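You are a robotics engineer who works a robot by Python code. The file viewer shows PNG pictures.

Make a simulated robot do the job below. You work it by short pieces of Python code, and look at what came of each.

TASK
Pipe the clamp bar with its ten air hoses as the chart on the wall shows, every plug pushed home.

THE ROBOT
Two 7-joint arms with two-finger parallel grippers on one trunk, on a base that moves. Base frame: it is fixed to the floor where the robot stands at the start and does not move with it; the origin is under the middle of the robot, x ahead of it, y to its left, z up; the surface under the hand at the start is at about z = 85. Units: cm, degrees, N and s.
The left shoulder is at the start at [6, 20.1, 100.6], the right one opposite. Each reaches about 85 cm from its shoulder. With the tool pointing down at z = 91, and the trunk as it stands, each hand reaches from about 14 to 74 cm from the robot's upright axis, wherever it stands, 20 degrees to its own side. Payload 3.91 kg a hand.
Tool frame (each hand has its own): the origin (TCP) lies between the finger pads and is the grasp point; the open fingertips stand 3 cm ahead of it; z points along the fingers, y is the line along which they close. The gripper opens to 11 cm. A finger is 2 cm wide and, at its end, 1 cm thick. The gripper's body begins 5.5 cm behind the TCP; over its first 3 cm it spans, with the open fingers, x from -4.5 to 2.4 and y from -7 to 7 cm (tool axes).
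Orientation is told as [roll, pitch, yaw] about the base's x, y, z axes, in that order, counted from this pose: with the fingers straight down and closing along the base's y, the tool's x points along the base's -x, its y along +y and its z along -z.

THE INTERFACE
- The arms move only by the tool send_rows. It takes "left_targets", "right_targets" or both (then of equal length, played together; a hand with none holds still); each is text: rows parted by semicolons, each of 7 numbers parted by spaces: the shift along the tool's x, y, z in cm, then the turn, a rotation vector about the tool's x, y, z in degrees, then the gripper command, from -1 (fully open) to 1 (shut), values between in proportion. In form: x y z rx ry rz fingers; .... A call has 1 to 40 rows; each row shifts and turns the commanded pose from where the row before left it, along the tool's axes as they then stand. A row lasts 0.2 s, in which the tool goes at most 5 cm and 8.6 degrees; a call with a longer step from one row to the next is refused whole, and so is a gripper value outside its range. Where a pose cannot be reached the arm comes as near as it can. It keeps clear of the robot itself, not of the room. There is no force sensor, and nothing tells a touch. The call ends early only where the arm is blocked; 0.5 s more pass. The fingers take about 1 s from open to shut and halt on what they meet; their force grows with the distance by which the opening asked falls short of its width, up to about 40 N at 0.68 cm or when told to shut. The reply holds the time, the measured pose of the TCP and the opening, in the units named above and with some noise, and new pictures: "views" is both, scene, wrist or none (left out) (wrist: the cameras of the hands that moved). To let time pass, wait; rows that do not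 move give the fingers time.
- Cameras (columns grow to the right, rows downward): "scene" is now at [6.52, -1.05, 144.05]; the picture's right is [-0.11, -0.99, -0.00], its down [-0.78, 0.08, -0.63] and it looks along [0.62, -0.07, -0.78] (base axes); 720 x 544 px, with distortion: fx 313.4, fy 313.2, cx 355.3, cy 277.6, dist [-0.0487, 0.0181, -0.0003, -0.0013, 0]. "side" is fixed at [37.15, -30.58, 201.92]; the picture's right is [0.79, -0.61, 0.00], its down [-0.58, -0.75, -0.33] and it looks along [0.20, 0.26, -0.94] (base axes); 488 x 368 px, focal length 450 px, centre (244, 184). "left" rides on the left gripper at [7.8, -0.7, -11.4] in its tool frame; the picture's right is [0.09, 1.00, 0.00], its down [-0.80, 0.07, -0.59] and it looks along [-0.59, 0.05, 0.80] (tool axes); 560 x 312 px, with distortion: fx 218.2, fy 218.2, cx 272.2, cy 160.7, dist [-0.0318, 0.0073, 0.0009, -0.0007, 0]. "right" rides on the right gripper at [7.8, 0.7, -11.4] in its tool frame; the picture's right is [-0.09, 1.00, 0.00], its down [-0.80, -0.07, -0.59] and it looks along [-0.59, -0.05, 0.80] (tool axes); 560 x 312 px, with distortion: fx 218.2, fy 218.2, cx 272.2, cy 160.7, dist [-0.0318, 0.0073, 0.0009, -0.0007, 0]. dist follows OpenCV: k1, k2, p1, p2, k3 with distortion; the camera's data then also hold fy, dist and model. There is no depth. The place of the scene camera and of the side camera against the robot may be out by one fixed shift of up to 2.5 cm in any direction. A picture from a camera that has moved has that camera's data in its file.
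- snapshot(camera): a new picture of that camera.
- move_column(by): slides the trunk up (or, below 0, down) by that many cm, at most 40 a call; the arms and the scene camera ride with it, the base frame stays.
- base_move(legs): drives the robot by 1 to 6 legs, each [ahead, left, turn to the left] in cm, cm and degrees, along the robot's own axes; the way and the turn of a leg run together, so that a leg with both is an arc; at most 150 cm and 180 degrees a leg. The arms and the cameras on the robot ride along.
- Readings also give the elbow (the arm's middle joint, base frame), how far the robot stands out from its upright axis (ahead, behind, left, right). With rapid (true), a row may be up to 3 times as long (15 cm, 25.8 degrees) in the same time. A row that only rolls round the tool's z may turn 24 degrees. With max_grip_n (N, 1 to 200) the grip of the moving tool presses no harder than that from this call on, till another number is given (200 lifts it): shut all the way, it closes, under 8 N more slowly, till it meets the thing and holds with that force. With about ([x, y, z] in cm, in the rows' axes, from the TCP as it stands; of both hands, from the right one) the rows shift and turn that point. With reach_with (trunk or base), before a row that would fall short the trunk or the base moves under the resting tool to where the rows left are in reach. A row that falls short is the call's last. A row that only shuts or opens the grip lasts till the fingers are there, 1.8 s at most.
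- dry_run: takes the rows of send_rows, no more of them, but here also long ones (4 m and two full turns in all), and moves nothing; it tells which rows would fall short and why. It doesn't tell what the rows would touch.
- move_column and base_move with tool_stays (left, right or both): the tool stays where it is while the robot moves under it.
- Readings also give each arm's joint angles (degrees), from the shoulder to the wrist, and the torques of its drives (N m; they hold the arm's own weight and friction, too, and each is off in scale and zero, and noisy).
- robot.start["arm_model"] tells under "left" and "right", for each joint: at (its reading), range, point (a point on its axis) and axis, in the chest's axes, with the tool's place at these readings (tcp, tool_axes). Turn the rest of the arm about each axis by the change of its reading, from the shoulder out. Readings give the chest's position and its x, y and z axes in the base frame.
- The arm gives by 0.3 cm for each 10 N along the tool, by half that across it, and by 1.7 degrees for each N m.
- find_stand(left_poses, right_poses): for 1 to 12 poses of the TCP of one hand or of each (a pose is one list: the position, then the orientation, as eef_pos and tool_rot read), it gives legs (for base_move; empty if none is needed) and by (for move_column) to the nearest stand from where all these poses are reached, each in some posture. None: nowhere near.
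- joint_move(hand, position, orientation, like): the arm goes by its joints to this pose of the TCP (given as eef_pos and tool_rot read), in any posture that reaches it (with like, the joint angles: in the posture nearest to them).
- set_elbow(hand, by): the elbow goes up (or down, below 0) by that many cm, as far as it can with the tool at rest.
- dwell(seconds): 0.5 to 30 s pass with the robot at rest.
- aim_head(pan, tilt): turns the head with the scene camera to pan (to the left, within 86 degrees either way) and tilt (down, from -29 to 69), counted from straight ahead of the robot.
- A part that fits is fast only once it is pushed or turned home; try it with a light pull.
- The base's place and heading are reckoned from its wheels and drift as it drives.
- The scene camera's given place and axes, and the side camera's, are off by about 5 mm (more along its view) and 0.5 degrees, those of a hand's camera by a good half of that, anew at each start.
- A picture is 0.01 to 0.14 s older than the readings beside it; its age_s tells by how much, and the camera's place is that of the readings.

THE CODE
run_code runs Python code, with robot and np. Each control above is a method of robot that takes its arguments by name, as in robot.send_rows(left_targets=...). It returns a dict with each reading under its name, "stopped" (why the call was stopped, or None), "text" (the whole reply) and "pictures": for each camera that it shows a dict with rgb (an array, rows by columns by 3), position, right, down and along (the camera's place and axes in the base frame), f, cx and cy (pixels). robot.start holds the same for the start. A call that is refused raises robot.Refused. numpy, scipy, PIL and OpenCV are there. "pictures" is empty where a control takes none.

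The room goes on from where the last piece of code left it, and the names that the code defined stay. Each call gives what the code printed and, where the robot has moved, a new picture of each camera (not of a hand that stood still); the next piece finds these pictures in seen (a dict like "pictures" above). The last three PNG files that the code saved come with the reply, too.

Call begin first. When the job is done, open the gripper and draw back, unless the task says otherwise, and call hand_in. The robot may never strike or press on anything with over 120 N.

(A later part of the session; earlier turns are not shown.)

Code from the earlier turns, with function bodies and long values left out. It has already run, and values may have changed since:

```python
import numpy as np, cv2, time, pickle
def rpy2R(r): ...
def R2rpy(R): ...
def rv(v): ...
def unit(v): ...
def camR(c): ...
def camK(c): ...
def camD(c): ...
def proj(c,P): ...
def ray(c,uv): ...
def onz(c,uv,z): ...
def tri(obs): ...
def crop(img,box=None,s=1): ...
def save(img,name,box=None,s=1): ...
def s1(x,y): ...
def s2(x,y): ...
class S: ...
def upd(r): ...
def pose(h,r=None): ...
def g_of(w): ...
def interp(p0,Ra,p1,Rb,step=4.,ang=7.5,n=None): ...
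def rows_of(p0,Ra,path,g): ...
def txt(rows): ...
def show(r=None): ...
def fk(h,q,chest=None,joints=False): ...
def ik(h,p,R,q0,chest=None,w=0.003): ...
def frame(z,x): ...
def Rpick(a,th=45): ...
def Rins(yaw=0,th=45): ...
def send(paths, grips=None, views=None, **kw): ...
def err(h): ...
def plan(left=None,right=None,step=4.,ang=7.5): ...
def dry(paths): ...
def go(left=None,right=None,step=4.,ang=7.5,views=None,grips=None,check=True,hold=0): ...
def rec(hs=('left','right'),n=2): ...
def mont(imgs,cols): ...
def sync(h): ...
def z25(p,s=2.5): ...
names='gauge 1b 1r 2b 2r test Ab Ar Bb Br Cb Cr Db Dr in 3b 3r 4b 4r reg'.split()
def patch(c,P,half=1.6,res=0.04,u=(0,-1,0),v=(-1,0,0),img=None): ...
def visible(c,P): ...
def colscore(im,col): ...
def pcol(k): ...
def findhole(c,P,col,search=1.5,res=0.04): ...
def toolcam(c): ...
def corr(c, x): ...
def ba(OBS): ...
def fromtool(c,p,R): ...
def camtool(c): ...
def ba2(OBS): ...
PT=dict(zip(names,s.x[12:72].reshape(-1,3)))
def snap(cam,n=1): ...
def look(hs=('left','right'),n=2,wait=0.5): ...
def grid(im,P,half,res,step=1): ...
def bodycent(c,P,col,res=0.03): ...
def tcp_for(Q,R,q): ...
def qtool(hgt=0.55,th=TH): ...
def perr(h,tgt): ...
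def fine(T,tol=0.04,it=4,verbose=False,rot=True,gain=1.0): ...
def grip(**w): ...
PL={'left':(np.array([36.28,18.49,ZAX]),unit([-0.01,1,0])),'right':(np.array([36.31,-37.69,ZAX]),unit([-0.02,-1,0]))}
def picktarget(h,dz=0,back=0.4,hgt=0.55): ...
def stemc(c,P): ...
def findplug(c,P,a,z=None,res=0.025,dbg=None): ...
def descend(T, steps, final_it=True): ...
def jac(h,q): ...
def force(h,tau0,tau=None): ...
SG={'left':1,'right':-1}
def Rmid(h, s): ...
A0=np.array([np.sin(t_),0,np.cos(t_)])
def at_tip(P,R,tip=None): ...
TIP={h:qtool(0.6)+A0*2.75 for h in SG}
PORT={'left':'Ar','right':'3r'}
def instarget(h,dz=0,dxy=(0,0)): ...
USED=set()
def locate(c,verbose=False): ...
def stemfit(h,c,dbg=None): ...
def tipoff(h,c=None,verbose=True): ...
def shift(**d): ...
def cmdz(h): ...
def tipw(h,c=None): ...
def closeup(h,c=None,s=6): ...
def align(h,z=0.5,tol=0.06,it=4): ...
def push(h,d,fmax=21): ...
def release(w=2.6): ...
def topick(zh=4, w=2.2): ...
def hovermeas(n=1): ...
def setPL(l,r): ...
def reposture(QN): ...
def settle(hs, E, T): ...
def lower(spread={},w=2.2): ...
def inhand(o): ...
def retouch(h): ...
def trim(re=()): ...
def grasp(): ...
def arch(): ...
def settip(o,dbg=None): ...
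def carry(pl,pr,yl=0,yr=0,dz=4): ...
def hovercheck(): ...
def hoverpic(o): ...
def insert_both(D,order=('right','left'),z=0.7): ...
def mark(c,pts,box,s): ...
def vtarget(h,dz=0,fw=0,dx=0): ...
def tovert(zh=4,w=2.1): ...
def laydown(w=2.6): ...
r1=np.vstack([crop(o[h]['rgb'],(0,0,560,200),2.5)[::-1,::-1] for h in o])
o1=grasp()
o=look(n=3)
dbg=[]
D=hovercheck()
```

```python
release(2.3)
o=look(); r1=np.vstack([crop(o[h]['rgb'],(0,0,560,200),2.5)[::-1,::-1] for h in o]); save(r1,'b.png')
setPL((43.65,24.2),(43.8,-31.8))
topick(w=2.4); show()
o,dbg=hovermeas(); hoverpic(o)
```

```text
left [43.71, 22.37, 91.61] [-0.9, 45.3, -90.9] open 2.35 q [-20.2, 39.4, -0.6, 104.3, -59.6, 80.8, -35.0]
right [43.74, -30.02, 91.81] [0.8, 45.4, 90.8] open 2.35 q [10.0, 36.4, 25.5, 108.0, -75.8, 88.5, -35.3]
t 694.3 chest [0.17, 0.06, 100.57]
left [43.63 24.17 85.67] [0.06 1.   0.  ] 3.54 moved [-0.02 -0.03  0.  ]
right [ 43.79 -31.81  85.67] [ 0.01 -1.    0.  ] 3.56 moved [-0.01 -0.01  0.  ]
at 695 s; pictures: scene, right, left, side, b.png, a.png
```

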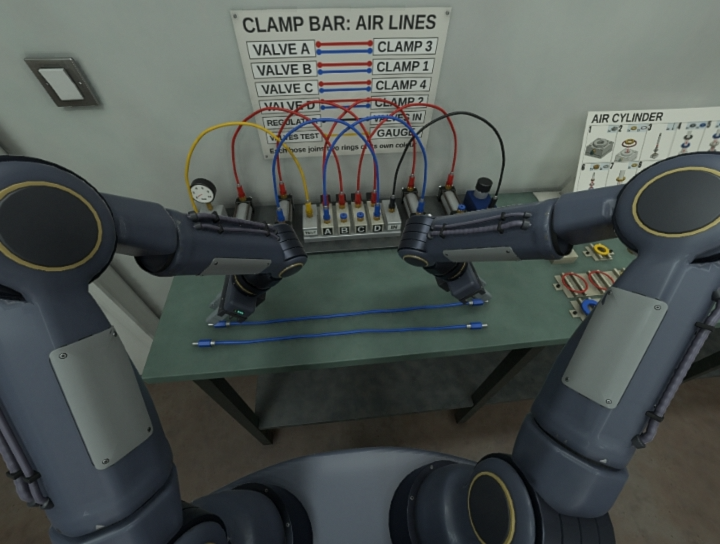

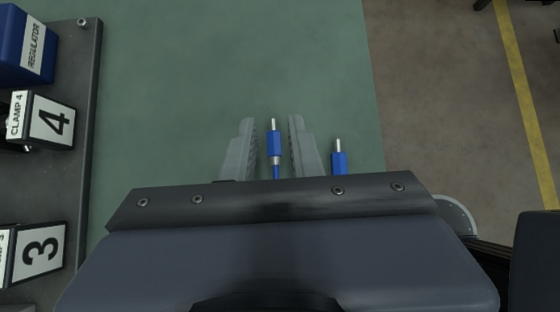

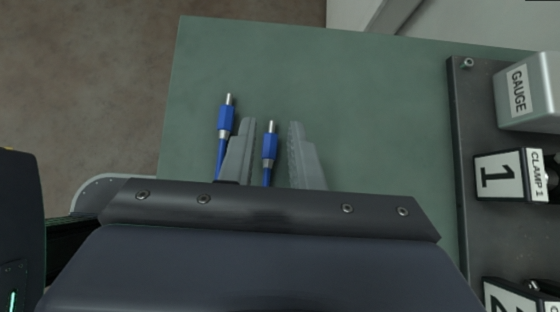

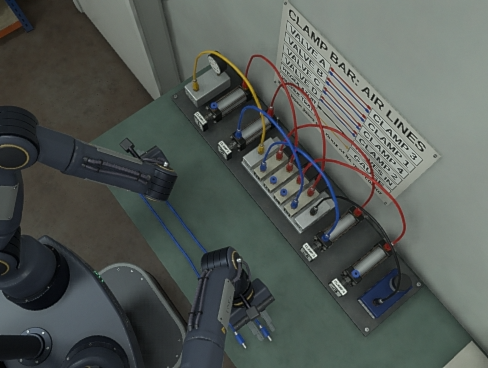

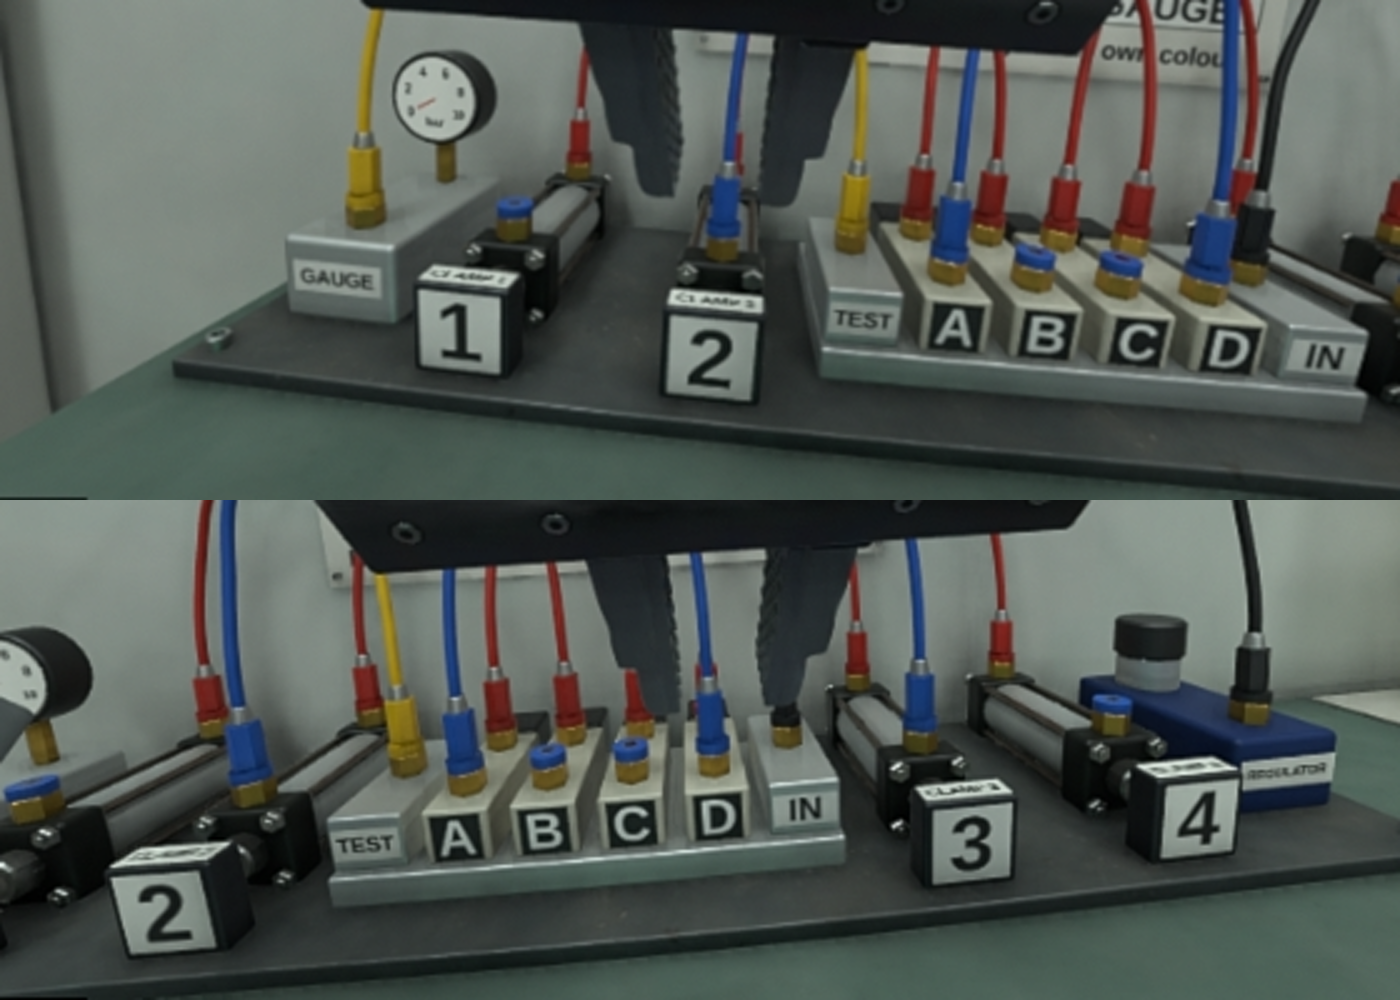

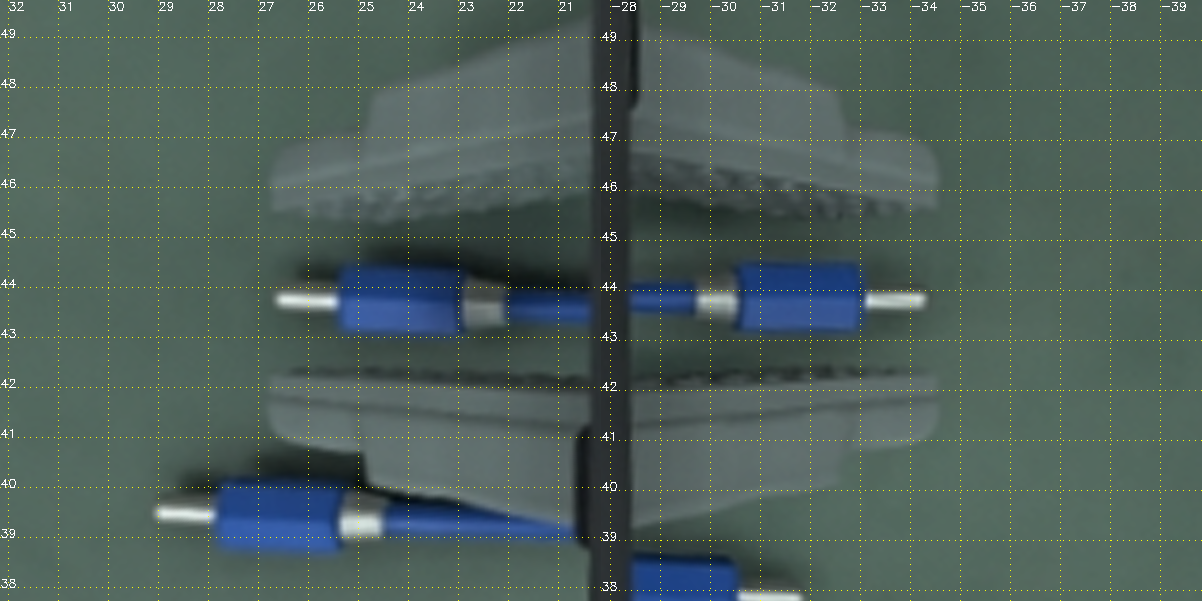

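```python
e={h:np.mean([err(h)],0) for h in SG}; print(e)
for h in SG: sync(h)
print(lower()); trim(); o1=grasp(); arch()
go(**{h:(S.cmd[h][0]+[0,0,3],None) for h in SG}); o=look(n=3); show()
dbg=[]; settip(o,dbg)
save(inhand(o1),'c.png'); save(np.hstack(dbg),'b.png',s=3)
carry('Cb','4b',dz=3); D=hovercheck(); show()
```

```text
{'left': array([ 0.06, -0.02, -0.31,  0.2 ,  0.56, -0.33]), 'right': array([-0.04, -0.02, -0.09, -0.4 ,  0.56,  0.23])}
  touch left -0.17 3.7
  touch right -0.29 5.1
{'left': np.float64(-0.07783777152601412), 'right': np.float64(-0.16347446989881873)}
  trim left axial -0.01 lateral 0.00 up 0.01
  trim right axial 0.06 lateral 0.14 up 0.01
  openings 1.33 1.31
left [51.89, 11.16, 108.73] [0.2, -45.3, -0.3] open 1.33 q [-30.6, 13.0, -3.5, 105.1, -57.0, 39.0, 57.5]
right [52.16, -18.89, 108.71] [0.2, -44.9, 0.1] open 1.31 q [13.5, 8.2, 32.6, 106.8, -56.1, 37.4, 46.3]
t 717.0 chest [0.14, 0.07, 100.59]
  stem left -0.06 0.15 0.6
  stem right -0.01 0.24 0.59
  locate ['Bb', 'Cb'] [-0.03 -0.04 -0.03 -0.03  0.02 -0.  ] rms px 0.02
left Cb tip-port [ 0.06 -0.03  1.49] by reading [0.09 0.01 1.52]
  locate ['4b'] [ 0.04  0.04  0.09  0.03 -0.05  0.01] rms px 0.03
right 4b tip-port [-0.16  0.04  1.5 ] by reading [-0.2  -0.01  1.41]
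left [66.21, -8.15, 97.96] [-0.3, -45.0, 0.0] open 1.33 q [-33.9, 57.0, -0.1, 65.5, -61.9, 42.0, 68.1]
right [66.51, -34.6, 97.96] [0.0, -44.9, 0.3] open 1.31 q [23.7, 33.6, 18.9, 80.6, -41.4, 23.1, 10.9]
t 725.9 chest [0.3, -0.11, 100.53]
at 726 s; pictures: scene, right, left, side, c.png, b.png, a.png
```

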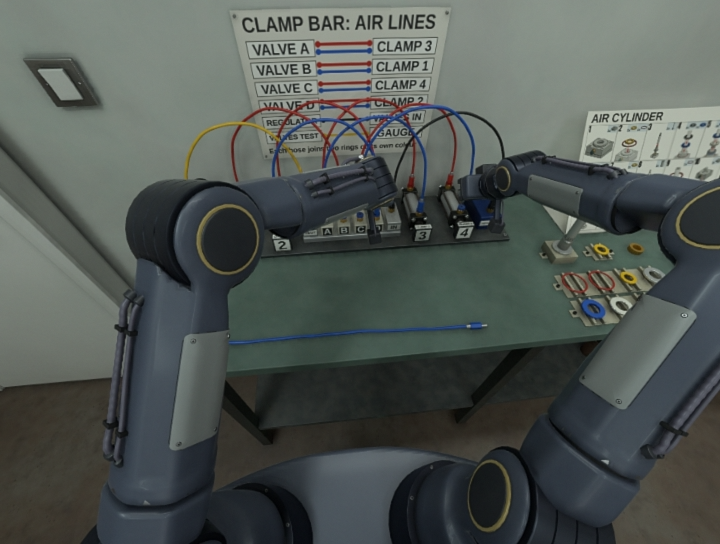

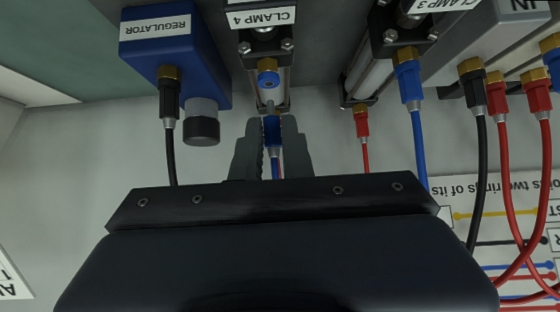

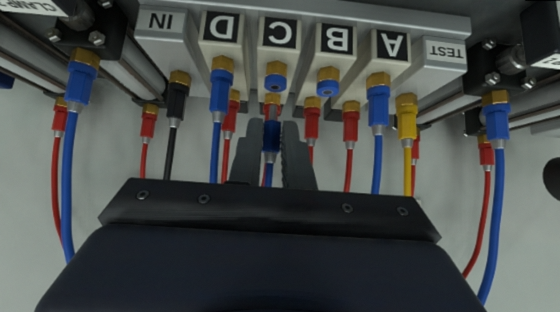

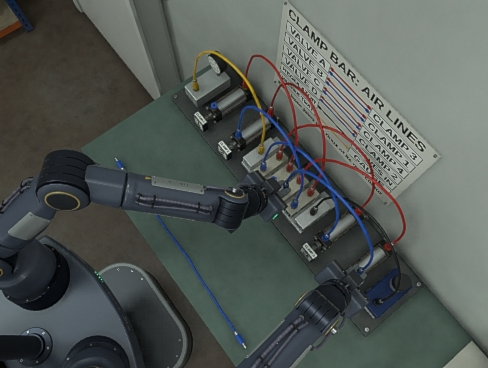

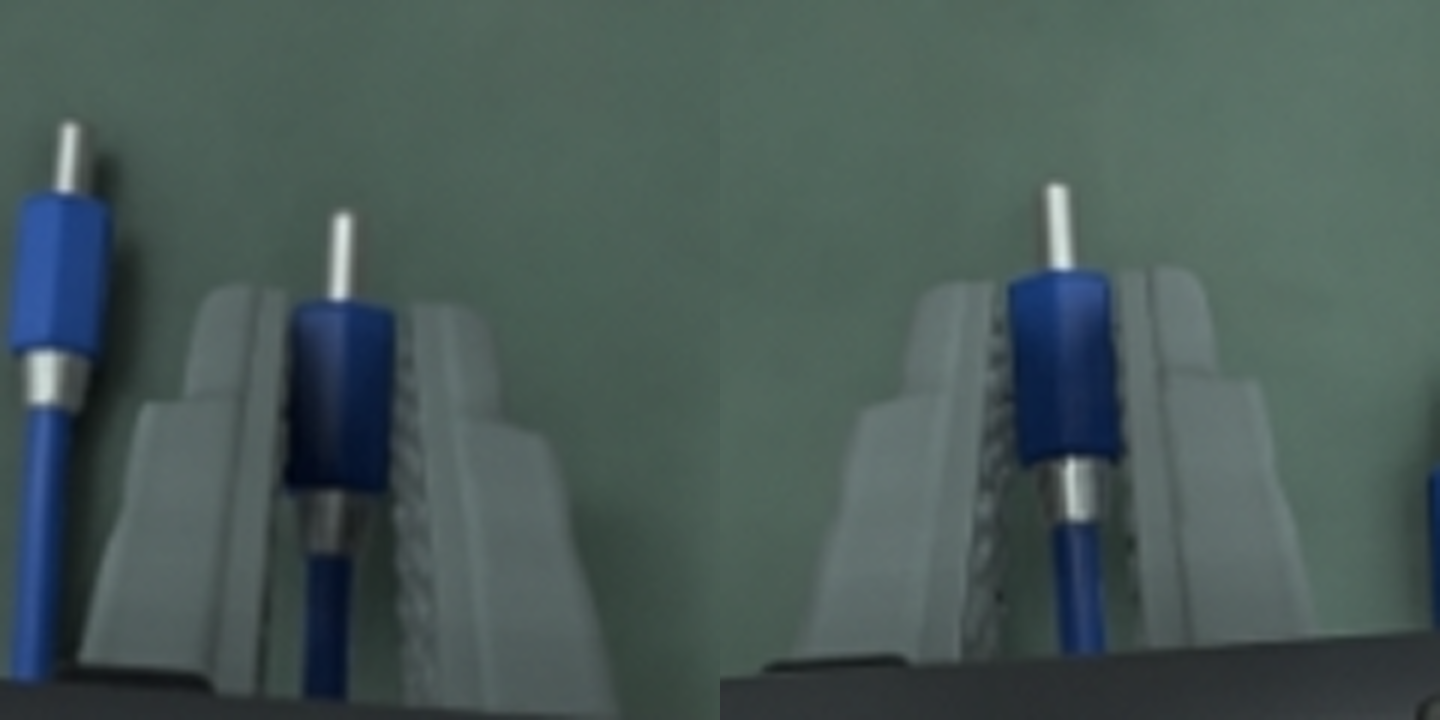

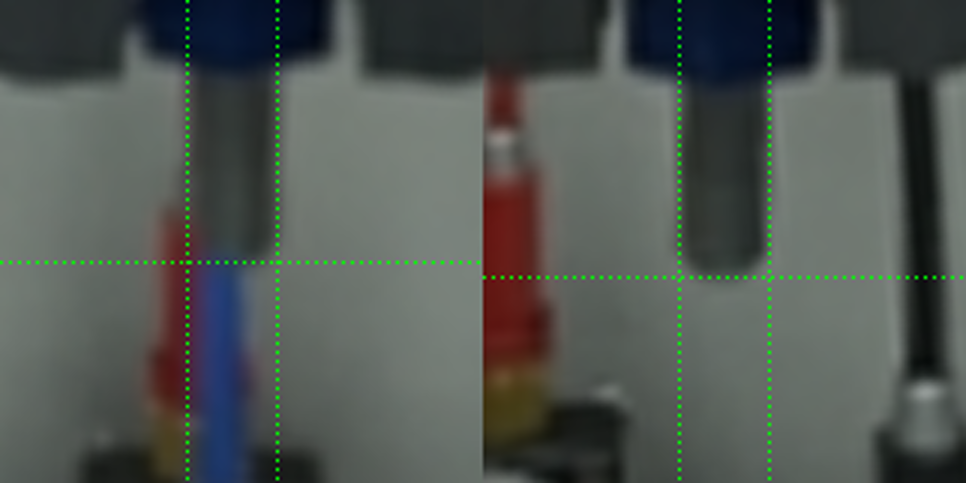

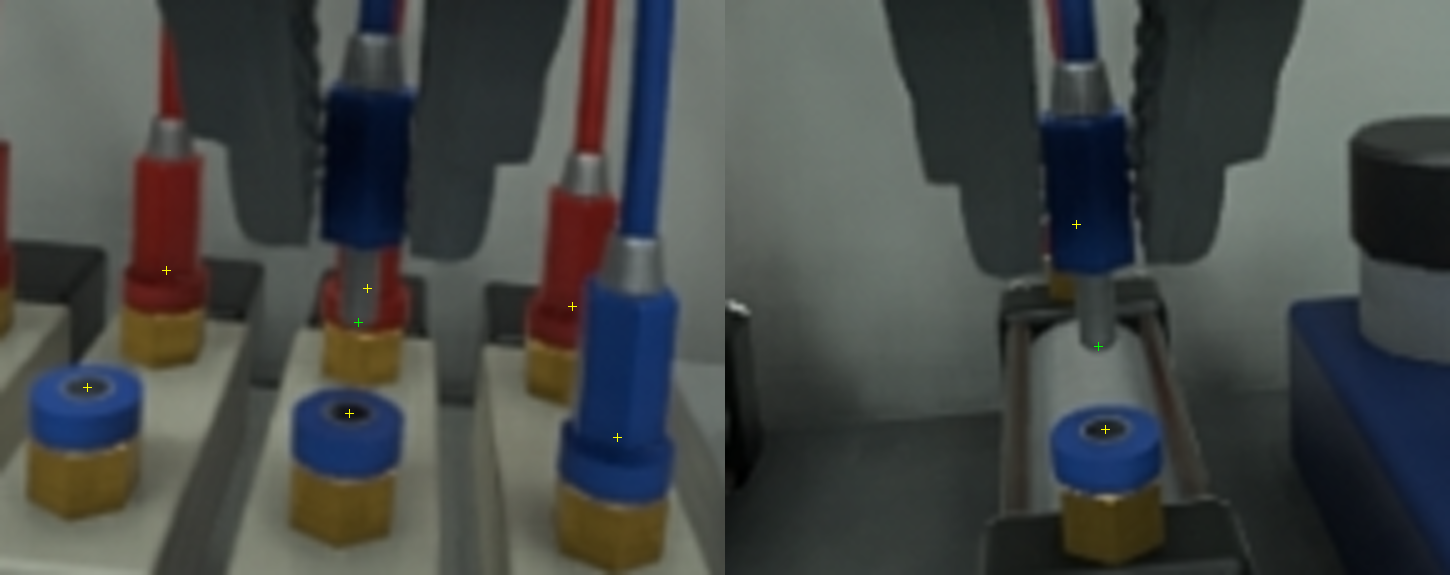

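```python
D['right'][0]*=0.7
insert_both(D)
```

```text
align right [0.13 0.07 0.74] ['4b']
  align right [ 0.11 -0.01  0.68] ['4b']
  align right [-0.06 -0.1   0.77] ['4b']
  align right [0.12 0.06 0.62] ['4b']
  z  [ 0.09 -0.17 -0.34 -0.5  -0.63 -0.82 -0.89 -0.93 -1.38 -1.4  -1.4 ]
  Fz [ 1.  2.  5.  5.  7.  9. 12. 14. 13. 16. 21.]
  Fx [-1. -2. -2. -3. -3. -2. -3. -3. -4. -3. -4.]
  Fy [-0. -0. -1. -0. -1. -1. -1. -1. -0. -1. -2.]
  pushed z -1.40; pull -10.2 N z -1.07 ok=True
  align left [-0.01  0.06  0.72] ['Bb', 'Cb']
  z  [-0.06 -0.2  -0.52 -0.68 -0.76 -0.8  -0.83 -1.18 -1.39 -1.4  -1.4 ]
  Fz [ 1.  4.  4.  5.  7. 11. 12. 12. 15. 19. 22.]
  Fx [ -1.  -3.  -5.  -4.  -4.  -8.  -5.  -6.  -9. -10.  -6.]
  Fy [0. 2. 2. 2. 0. 2. 0. 1. 2. 4. 2.]
  pushed z -1.40; pull -6.9 N z -1.45 ok=True
{'right': np.True_, 'left': np.True_}
at 751 s; pictures: scene, right, left, side, a.png
```

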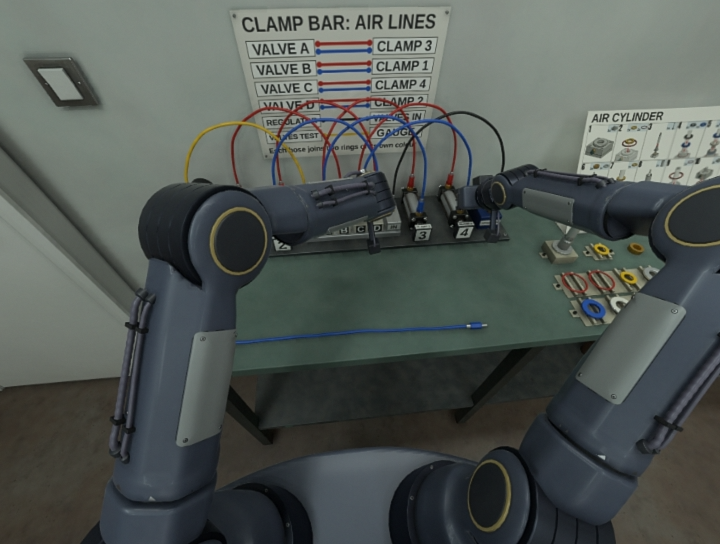

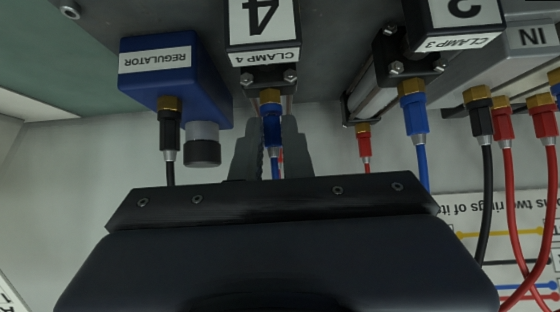

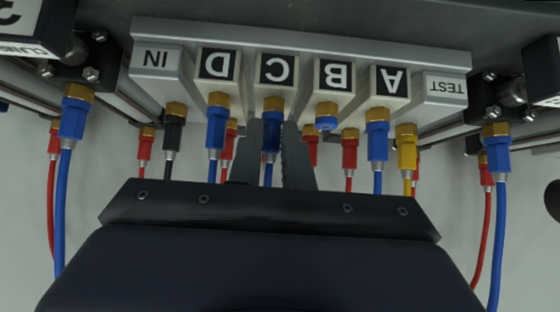

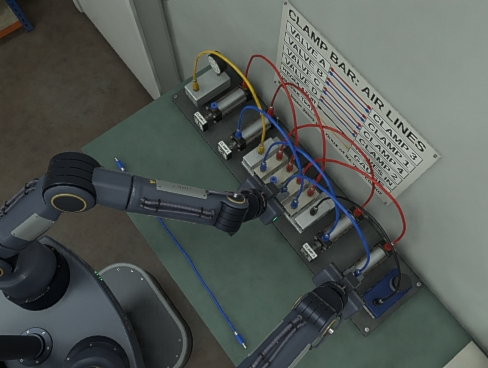

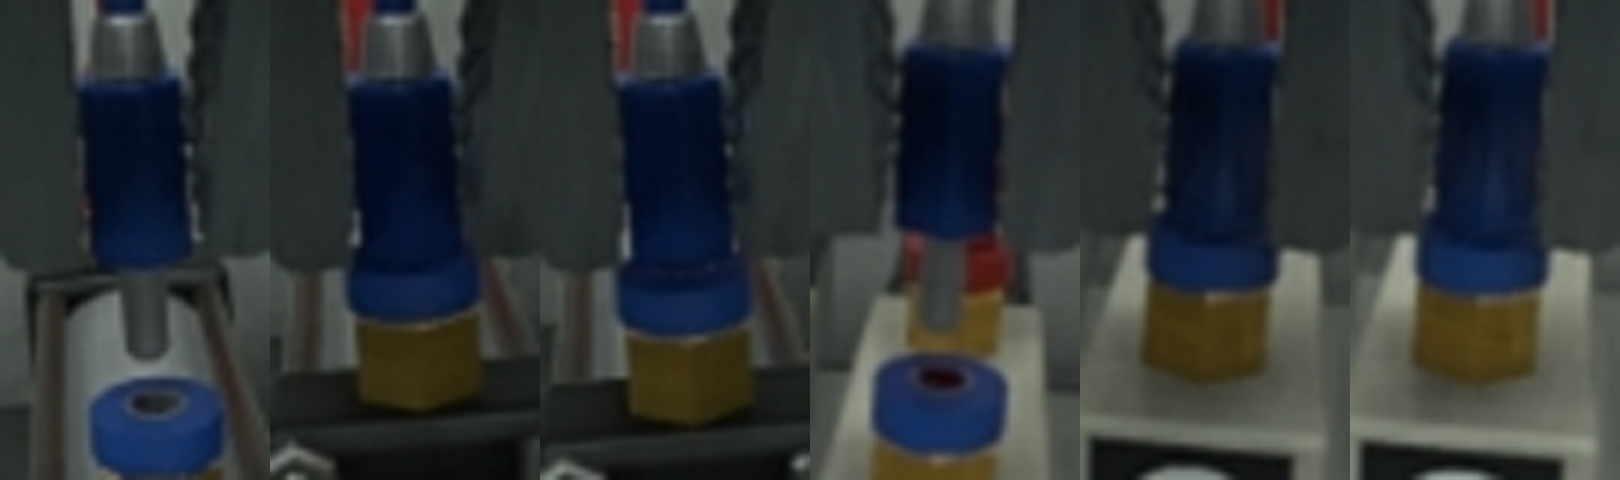

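```python
def reseat(h,fmax=19):
    ims=[closeup(h)]; t0=np.array(S.last[h+'_joint torques']); c0=cmdz(h); log=[]
    for i in range(10):
        shift(**{h:[0,0,-0.25]}); F=force(h,t0); log.append((round((tipw(h)-PT[PORT[h]])[2],2),round(F[2])))
        if F[2]>fmax: break
    ims.append(closeup(h)); shift(**{h:[0,0,c0-0.1-cmdz(h)]}); ims.append(closeup(h)); print(h,log,force(h,t0))
    return ims
ims=reseat('right')+reseat('left'); save(mont(ims,6),'a.png')
```

```text
right [(np.float64(-1.19), 4), (np.float64(-1.17), 6), (np.float64(-1.28), 8), (np.float64(-1.28), 12), (np.float64(-1.3), 17), (np.float64(-1.29), 19), (np.float64(-1.48), 23)] [ 1.63  0.13 -0.76]
left [(np.float64(-1.45), 5), (np.float64(-1.46), 10), (np.float64(-1.39), 14), (np.float64(-1.39), 18), (np.float64(-1.39), 21)] [-5.07  2.68  4.84]
at 760 s; pictures: scene, side, a.png
```

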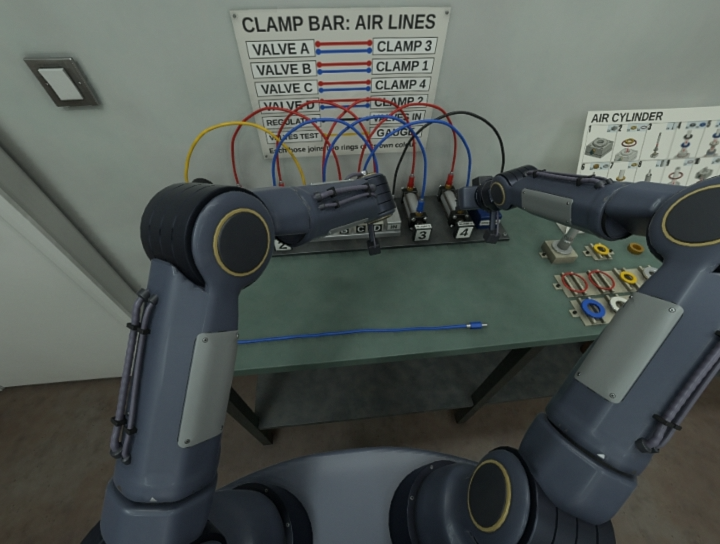

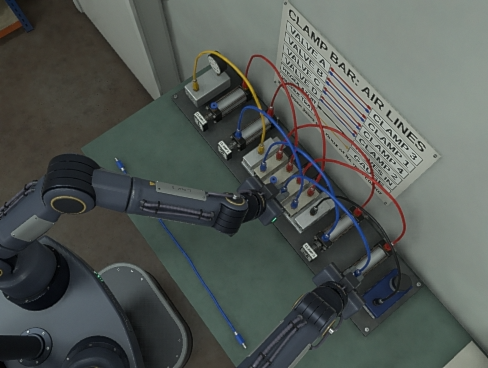

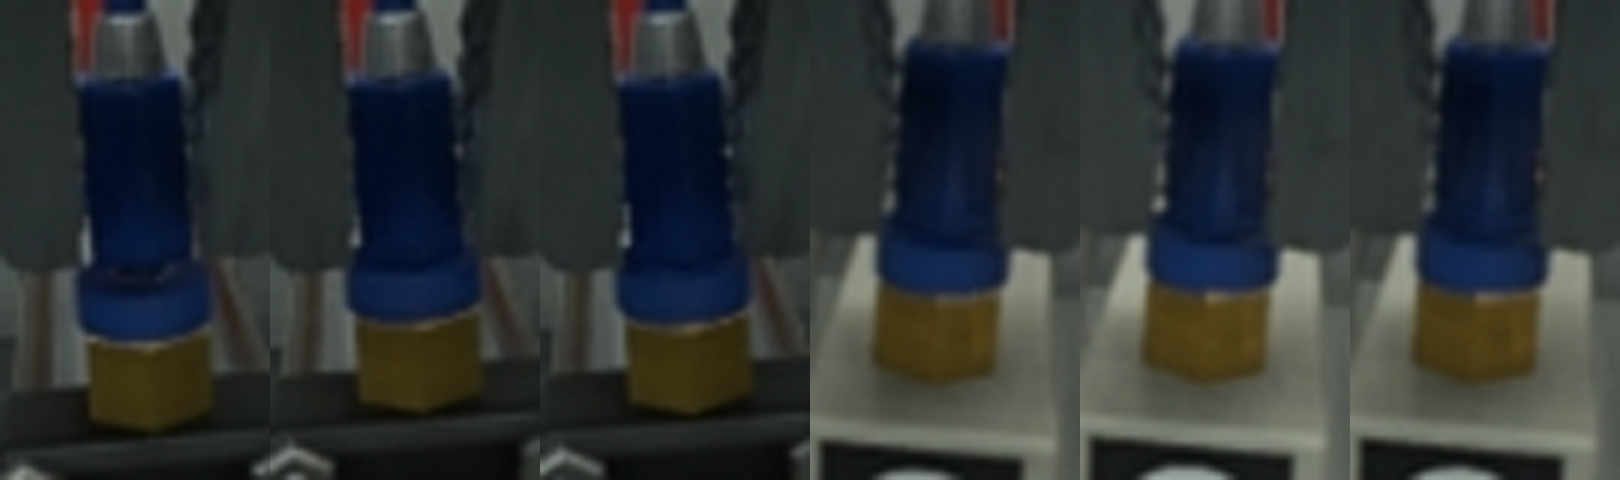

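```python
release(2.3)
o=look(); r1=np.vstack([crop(o[h]['rgb'],(0,0,560,200),2.5)[::-1,::-1] for h in o]); save(r1,'b.png')
setPL((39.45,26.65),(37.85,-29.3))
topick(w=2.4); show()
o,dbg=hovermeas(); hoverpic(o)
```

```text
left [39.36, 24.54, 91.83] [-0.2, 45.3, -90.3] open 2.35 q [-18.8, 32.9, 0.3, 114.9, -61.3, 78.7, -30.9]
right [37.86, -27.54, 91.52] [0.0, 44.8, 89.9] open 2.36 q [11.2, 33.4, 32.5, 119.3, -72.7, 90.6, -25.3]
t 771.6 chest [0.21, 0.01, 100.61]
left [39.48 26.52 85.67] [0.06 1.   0.  ] 3.49 moved [ 0.03 -0.13  0.  ]
right [ 37.94 -29.36  85.67] [-0.04 -1.    0.  ] 3.51 moved [ 0.09 -0.06  0.  ]
at 772 s; pictures: scene, right, left, side, b.png, a.png
```

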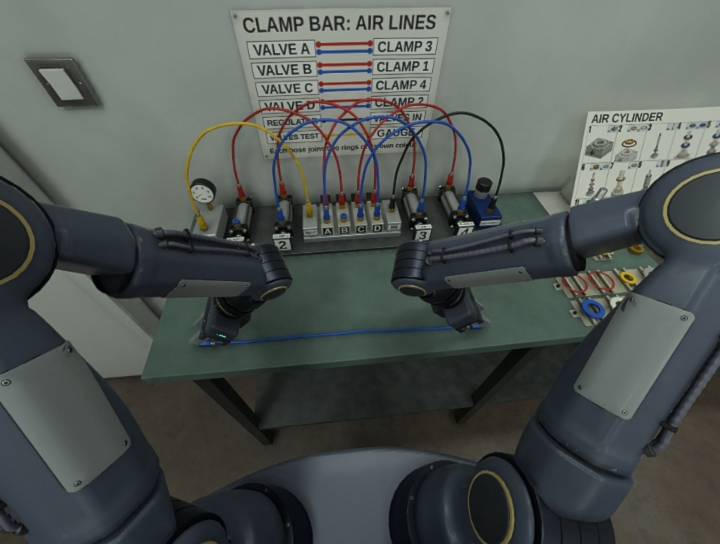

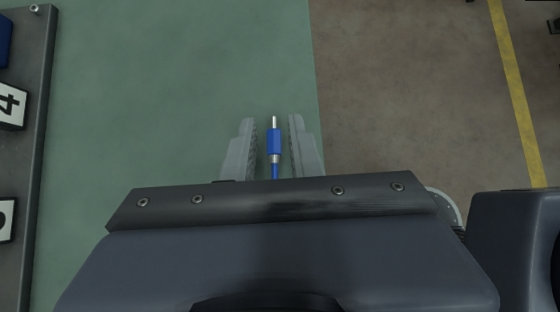

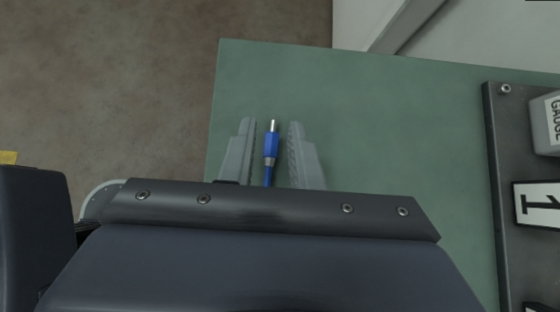

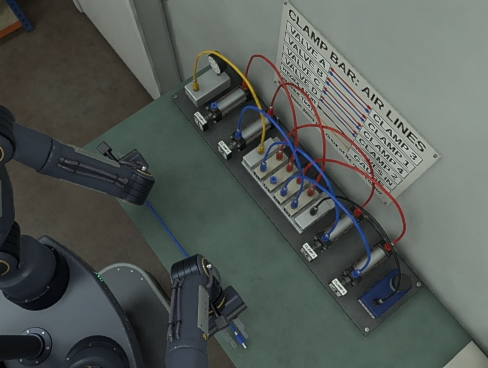

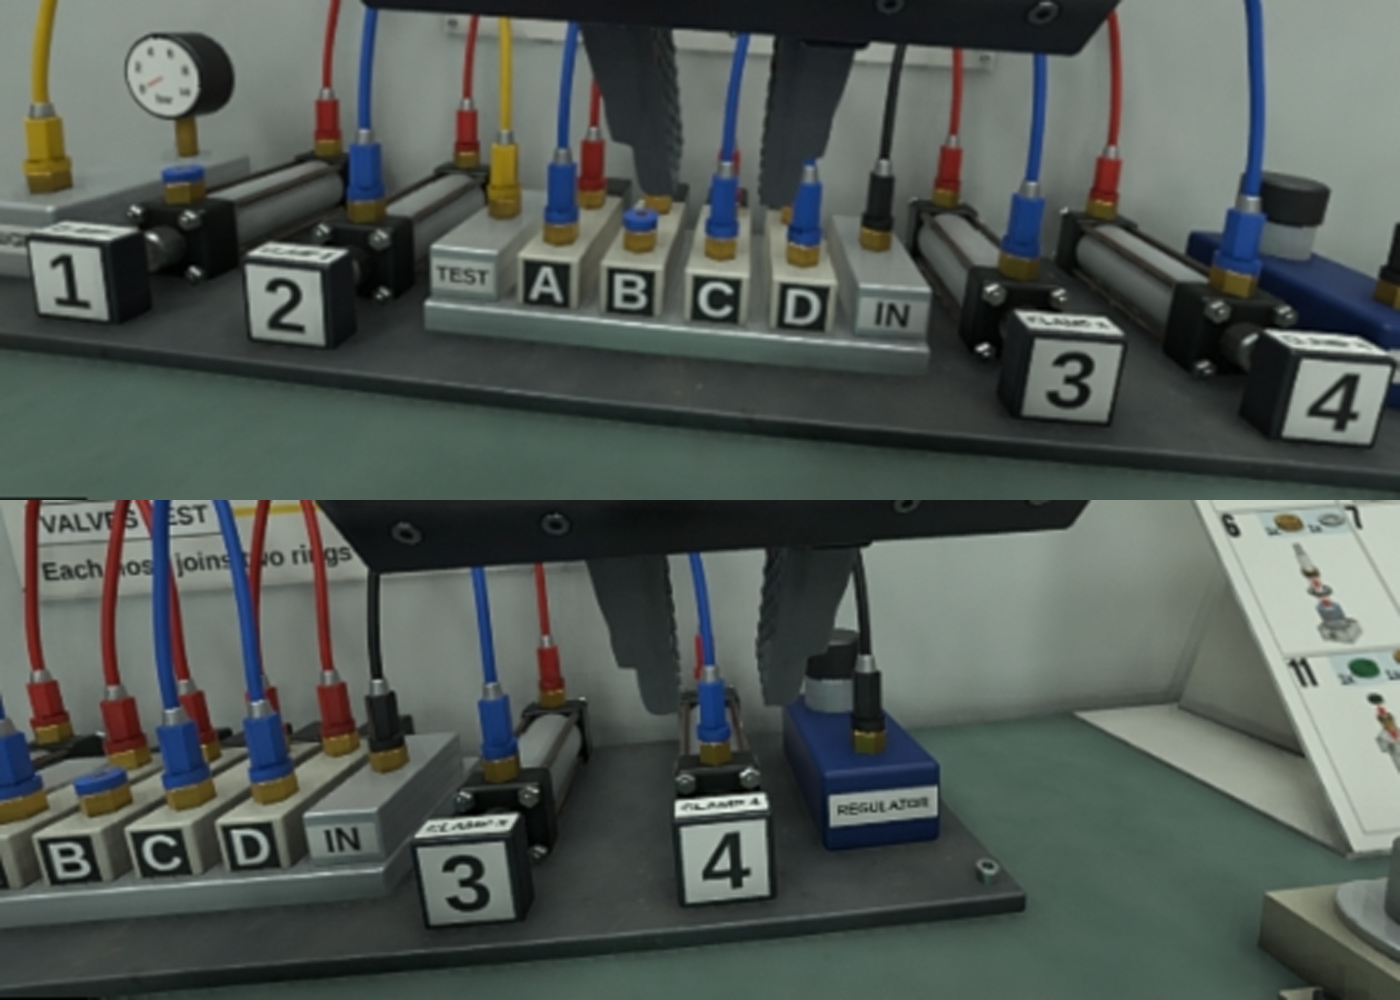

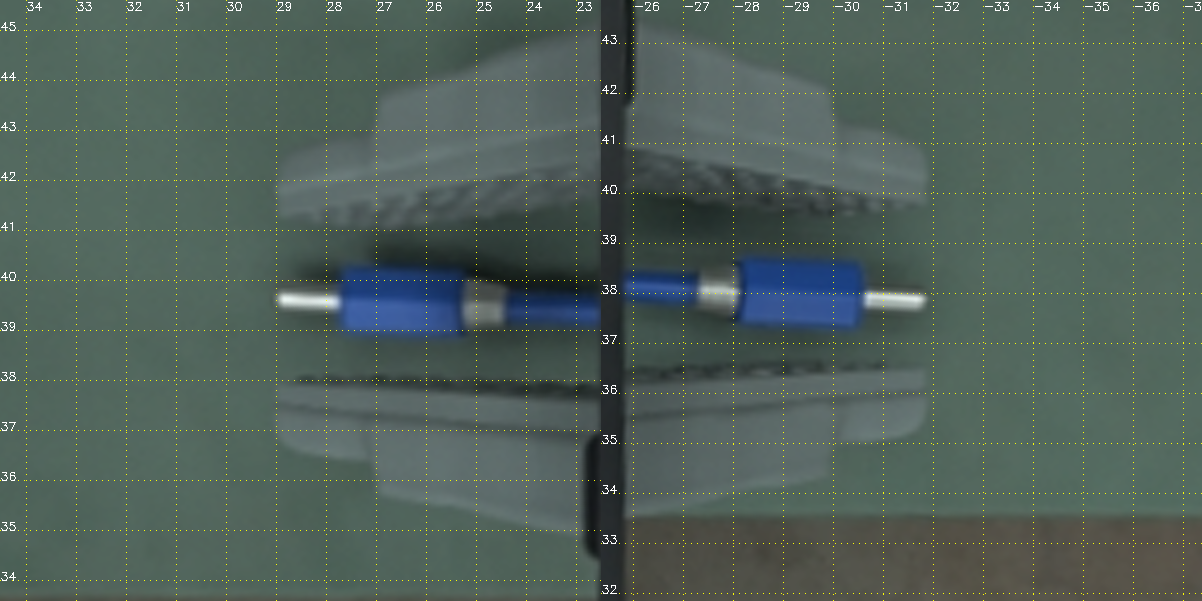

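```python
PLs=dict(PL)
go(**{h:(S.cmd[h][0]+[4,0,10],None) for h in SG})
go(left=([50,18,104],Rmid('left',.5)),right=([50,-32,104],Rmid('right',.5)),step=3.5)
go(left=([56,22,101],Rins(0)),right=([56,-38,101],Rins(0)),step=3.5,grips={'left':-1.,'right':-1.})
IV=[]
def inspect(pairs,x=62.5,z=97.0):
    for a,b in pairs:
        go(left=([x,a,z],Rins(0)),right=([x,b,z],Rins(0)),step=2.5)
        IV.extend(look(n=4).values())
inspect([(26,-39),(17,-29),(7,-20),(2,-26),(18,-14),(22,-10),(26,-6),(27,-2)])
def sidepatch(c,k,res=0.025):
    P=PT[k]; d=P-c['position']; d[2]=0; d=unit(d); u=np.array([d[1],-d[0],0])
    im=patch(c,P+[0,0,0.9]-0.75*d,3.0,res,u,(0,0,-1)); N=(len(im)-1)//2; w=int(1.4/res)
    return im[:,N-w:N+w+1].copy()
def occl(c,k):
    P=PT[k]; o=c['position']; d=(P-o)[:2]; L=np.linalg.norm(d); d=d/L
    for j in names:
        if j==k: continue
        v=(PT[j]-o)[:2]; t=v@d
        if 0<t<L and abs(d[0]*v[1]-d[1]*v[0])<1.45*t/L+0.1 and j in USED: return True
    for hh in(-1.5,1,3.3):
        uv=proj(c,P+[0,0,hh]); 
        if not visible(c,P+[0,0,hh]): return True
        if uv[1]>105 and (140<uv[0]<205 or 338<uv[0]<415): return True
    return False
def seatpics(nv=2):
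    cols=[]
    for k in names:
        if k not in USED: continue
        cs=sorted([c for c in IV if not occl(c,k)],key=lambda c:np.linalg.norm(c['position']-PT[k]))[:nv]
        ims=[sidepatch(c,k) for c in cs]
        while len(ims)<nv: ims.append(np.zeros((241,113,3),np.uint8))
        for im in ims:
            for z in(2.4,0,-0.65): im[int(round(120-(z-0.9)/0.025)),::8]=(0,255,0)
        im=np.vstack(ims); cv2.putText(im,k,(2,14),0,0.5,(255,255,255)); cols.append(im)
    while len(cols)<20: cols.append(np.zeros_like(cols[0]))
    save(np.hstack(cols[:10]),'a.png',s=1.4); save(np.hstack(cols[10:]),'b.png',s=1.4)
seatpics()
```

```text
Traceback (most recent call last):
  File "code69", line 39, in <module>
    seatpics()
    ~~~~~~~~^^
  File "code69", line 36, in seatpics
    im=np.vstack(ims); cv2.putText(im,k,(2,14),0,0.5,(255,255,255)); cols.append(im)
ValueError: all the input array dimensions except for the concatenation axis must match exactly, but along dimension 1, the array at index 0 has size 111 and the array at index 1 has size 113
at 795 s; pictures: scene, right, left, side
```

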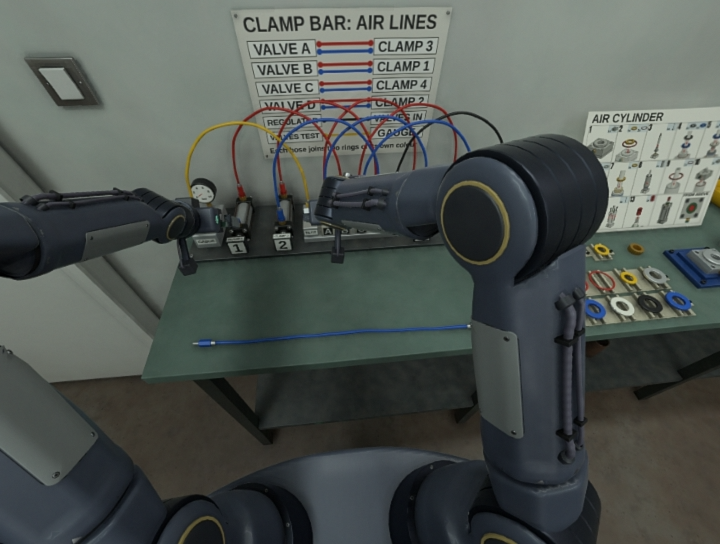

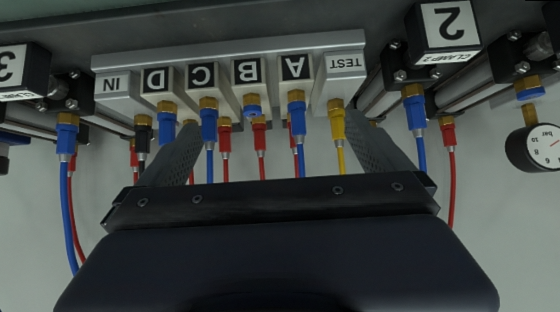

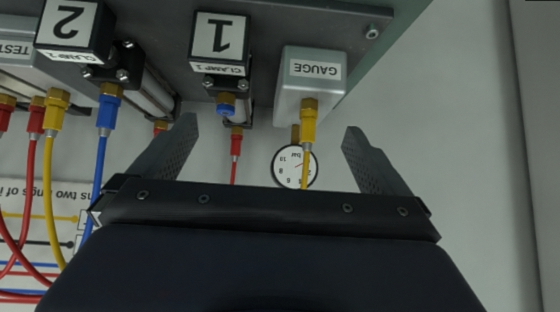

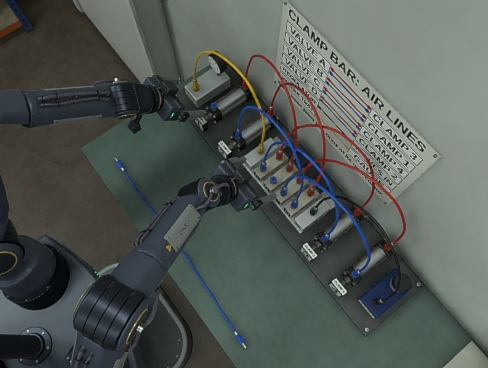

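```python
def seatpics(nv=2):
    cols=[]
    for k in names:
        if k not in USED: continue
        cs=sorted([c for c in IV if not occl(c,k)],key=lambda c:np.linalg.norm(c['position']-PT[k]))[:nv]
        ims=[sidepatch(c,k) for c in cs]
        while len(ims)<nv: ims.append(np.zeros((241,111,3),np.uint8))
        for i,im in enumerate(ims):
            im=np.clip(im*1.35,0,255).astype(np.uint8); ims[i]=im
            for z in(2.4,0,-0.65): im[int(round(120-(z-0.9)/0.025)),::8]=(0,255,0)
        im=np.vstack(ims); cv2.putText(im,k,(2,14),0,0.5,(255,255,255)); cols.append(im)
    while len(cols)<20: cols.append(np.zeros_like(cols[0]))
    save(np.hstack(cols[:10]),'a.png',s=1.4); save(np.hstack(cols[10:]),'b.png',s=1.4)
seatpics()
```

```text
at 795 s; pictures: a.png, b.png
```

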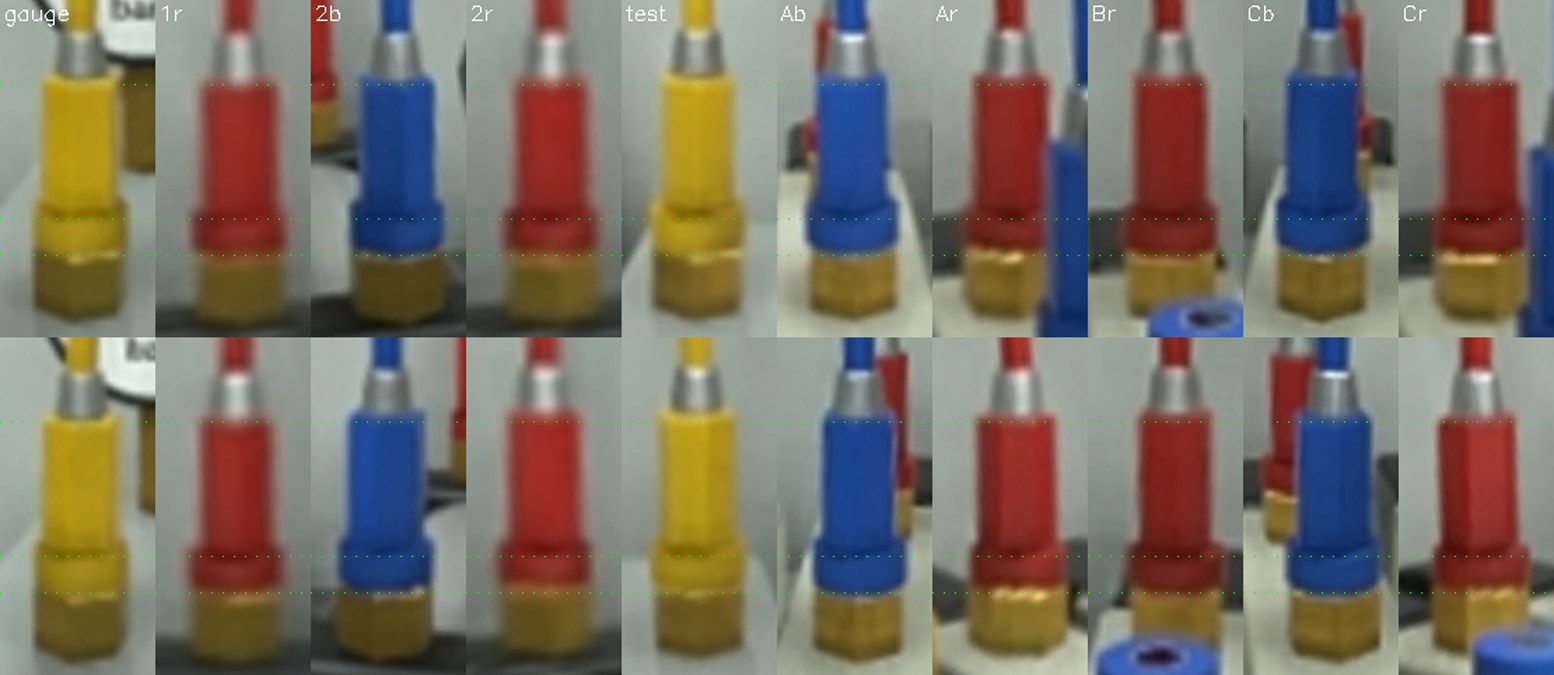

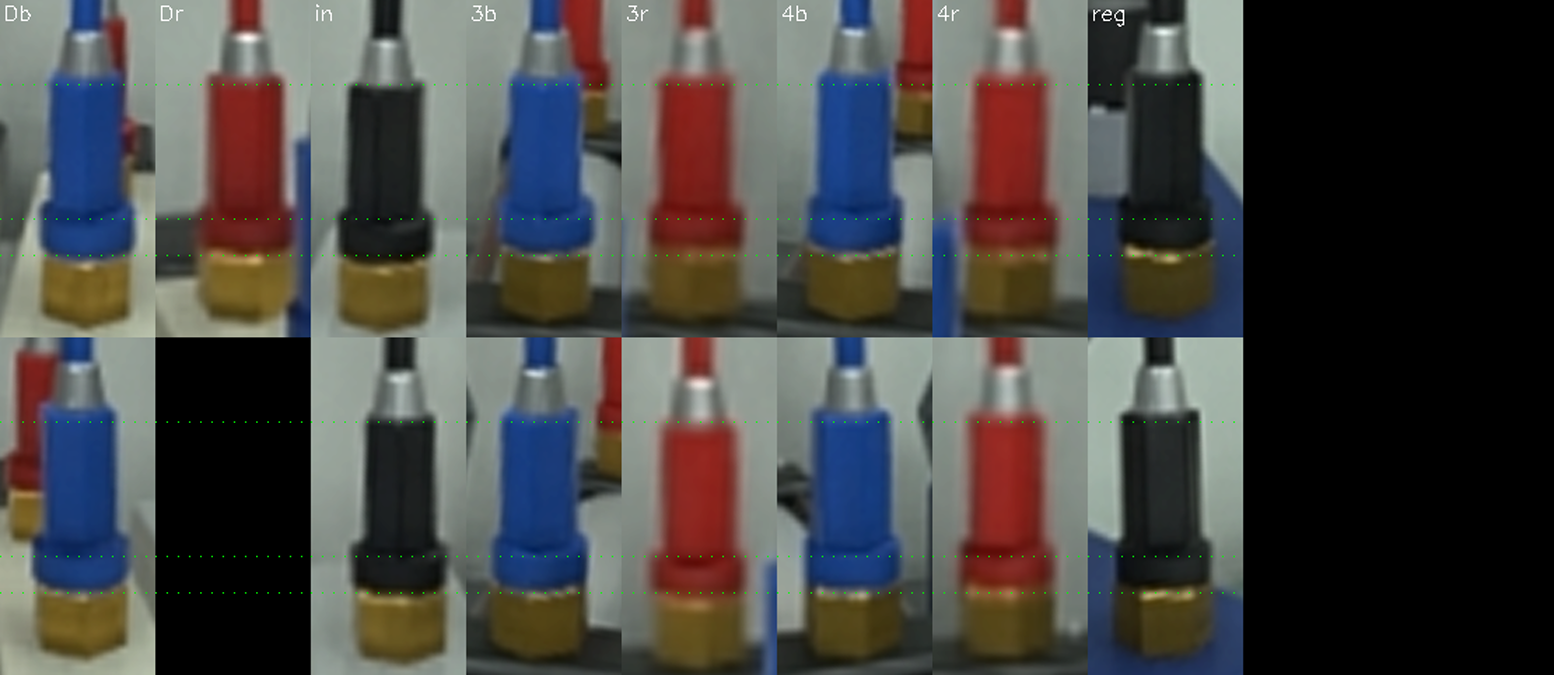

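```python
go(**{h:(S.cmd[h][0]+[-5,0,3],None) for h in SG},step=2.5)
PL.update(PLs); topick(w=2.4); o,dbg=hovermeas()
print(lower()); trim(); o1=grasp(); arch()
go(**{h:(S.cmd[h][0]+[0,0,3],None) for h in SG}); o=look(n=3); show()
dbg=[]; settip(o,dbg)
save(inhand(o1),'c.png'); save(np.hstack(dbg),'b.png',s=3)
carry('1b','Bb',dz=3); D=hovercheck(); show()
```

```text
left [39.47 26.53 85.67] [0.06 1.   0.  ] 3.52 moved [-0.01  0.01  0.  ]
right [ 37.92 -29.47  85.67] [-0.04 -1.    0.  ] 3.51 moved [-0.03 -0.11  0.  ]
  touch right -0.17 6.4
  touch left -0.29 5.9
{'right': np.float64(-0.010897763044232955), 'left': np.float64(-0.14292336777577397)}
  trim left axial -0.02 lateral -0.02 up 0.13
  trim right axial -0.17 lateral 0.01 up -0.03
  openings 1.36 1.34
left [51.79, 13.58, 109.02] [0.0, -45.0, -0.4] open 1.36 q [-20.0, 10.8, 4.8, 105.9, -57.1, 38.8, 54.4]
right [51.88, -16.37, 108.67] [-0.1, -45.1, 0.0] open 1.34 q [-25.1, 8.7, -5.7, 107.0, -52.5, 35.0, 47.9]
t 826.9 chest [0.21, 0.01, 100.51]
  stem left -0.02 0.15 0.56
  stem right 0.0 0.31 0.6
  locate ['1b'] [-0.03  0.07 -0.07  0.04  0.04  0.02] rms px 0.03
left 1b tip-port [-0.09  0.05  1.59] by reading [-0.05 -0.02  1.65]
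  locate ['Bb'] [-0.03  0.04 -0.06  0.03  0.03  0.01] rms px 0.03
right Bb tip-port [-0.01  0.16  1.46] by reading [0.03 0.12 1.52]
left [66.65, 22.44, 98.09] [0.0, -45.0, -0.3] open 1.36 q [-0.6, 34.3, 2.7, 86.1, -53.8, 21.2, 38.1]
right [66.14, -3.76, 98.12] [-0.1, -45.1, 0.0] open 1.34 q [-26.4, 45.1, -5.0, 80.5, -62.4, 31.0, 64.5]
t 835.5 chest [0.3, 0.03, 100.47]
at 836 s; pictures: scene, right, left, side, c.png, b.png, a.png
```

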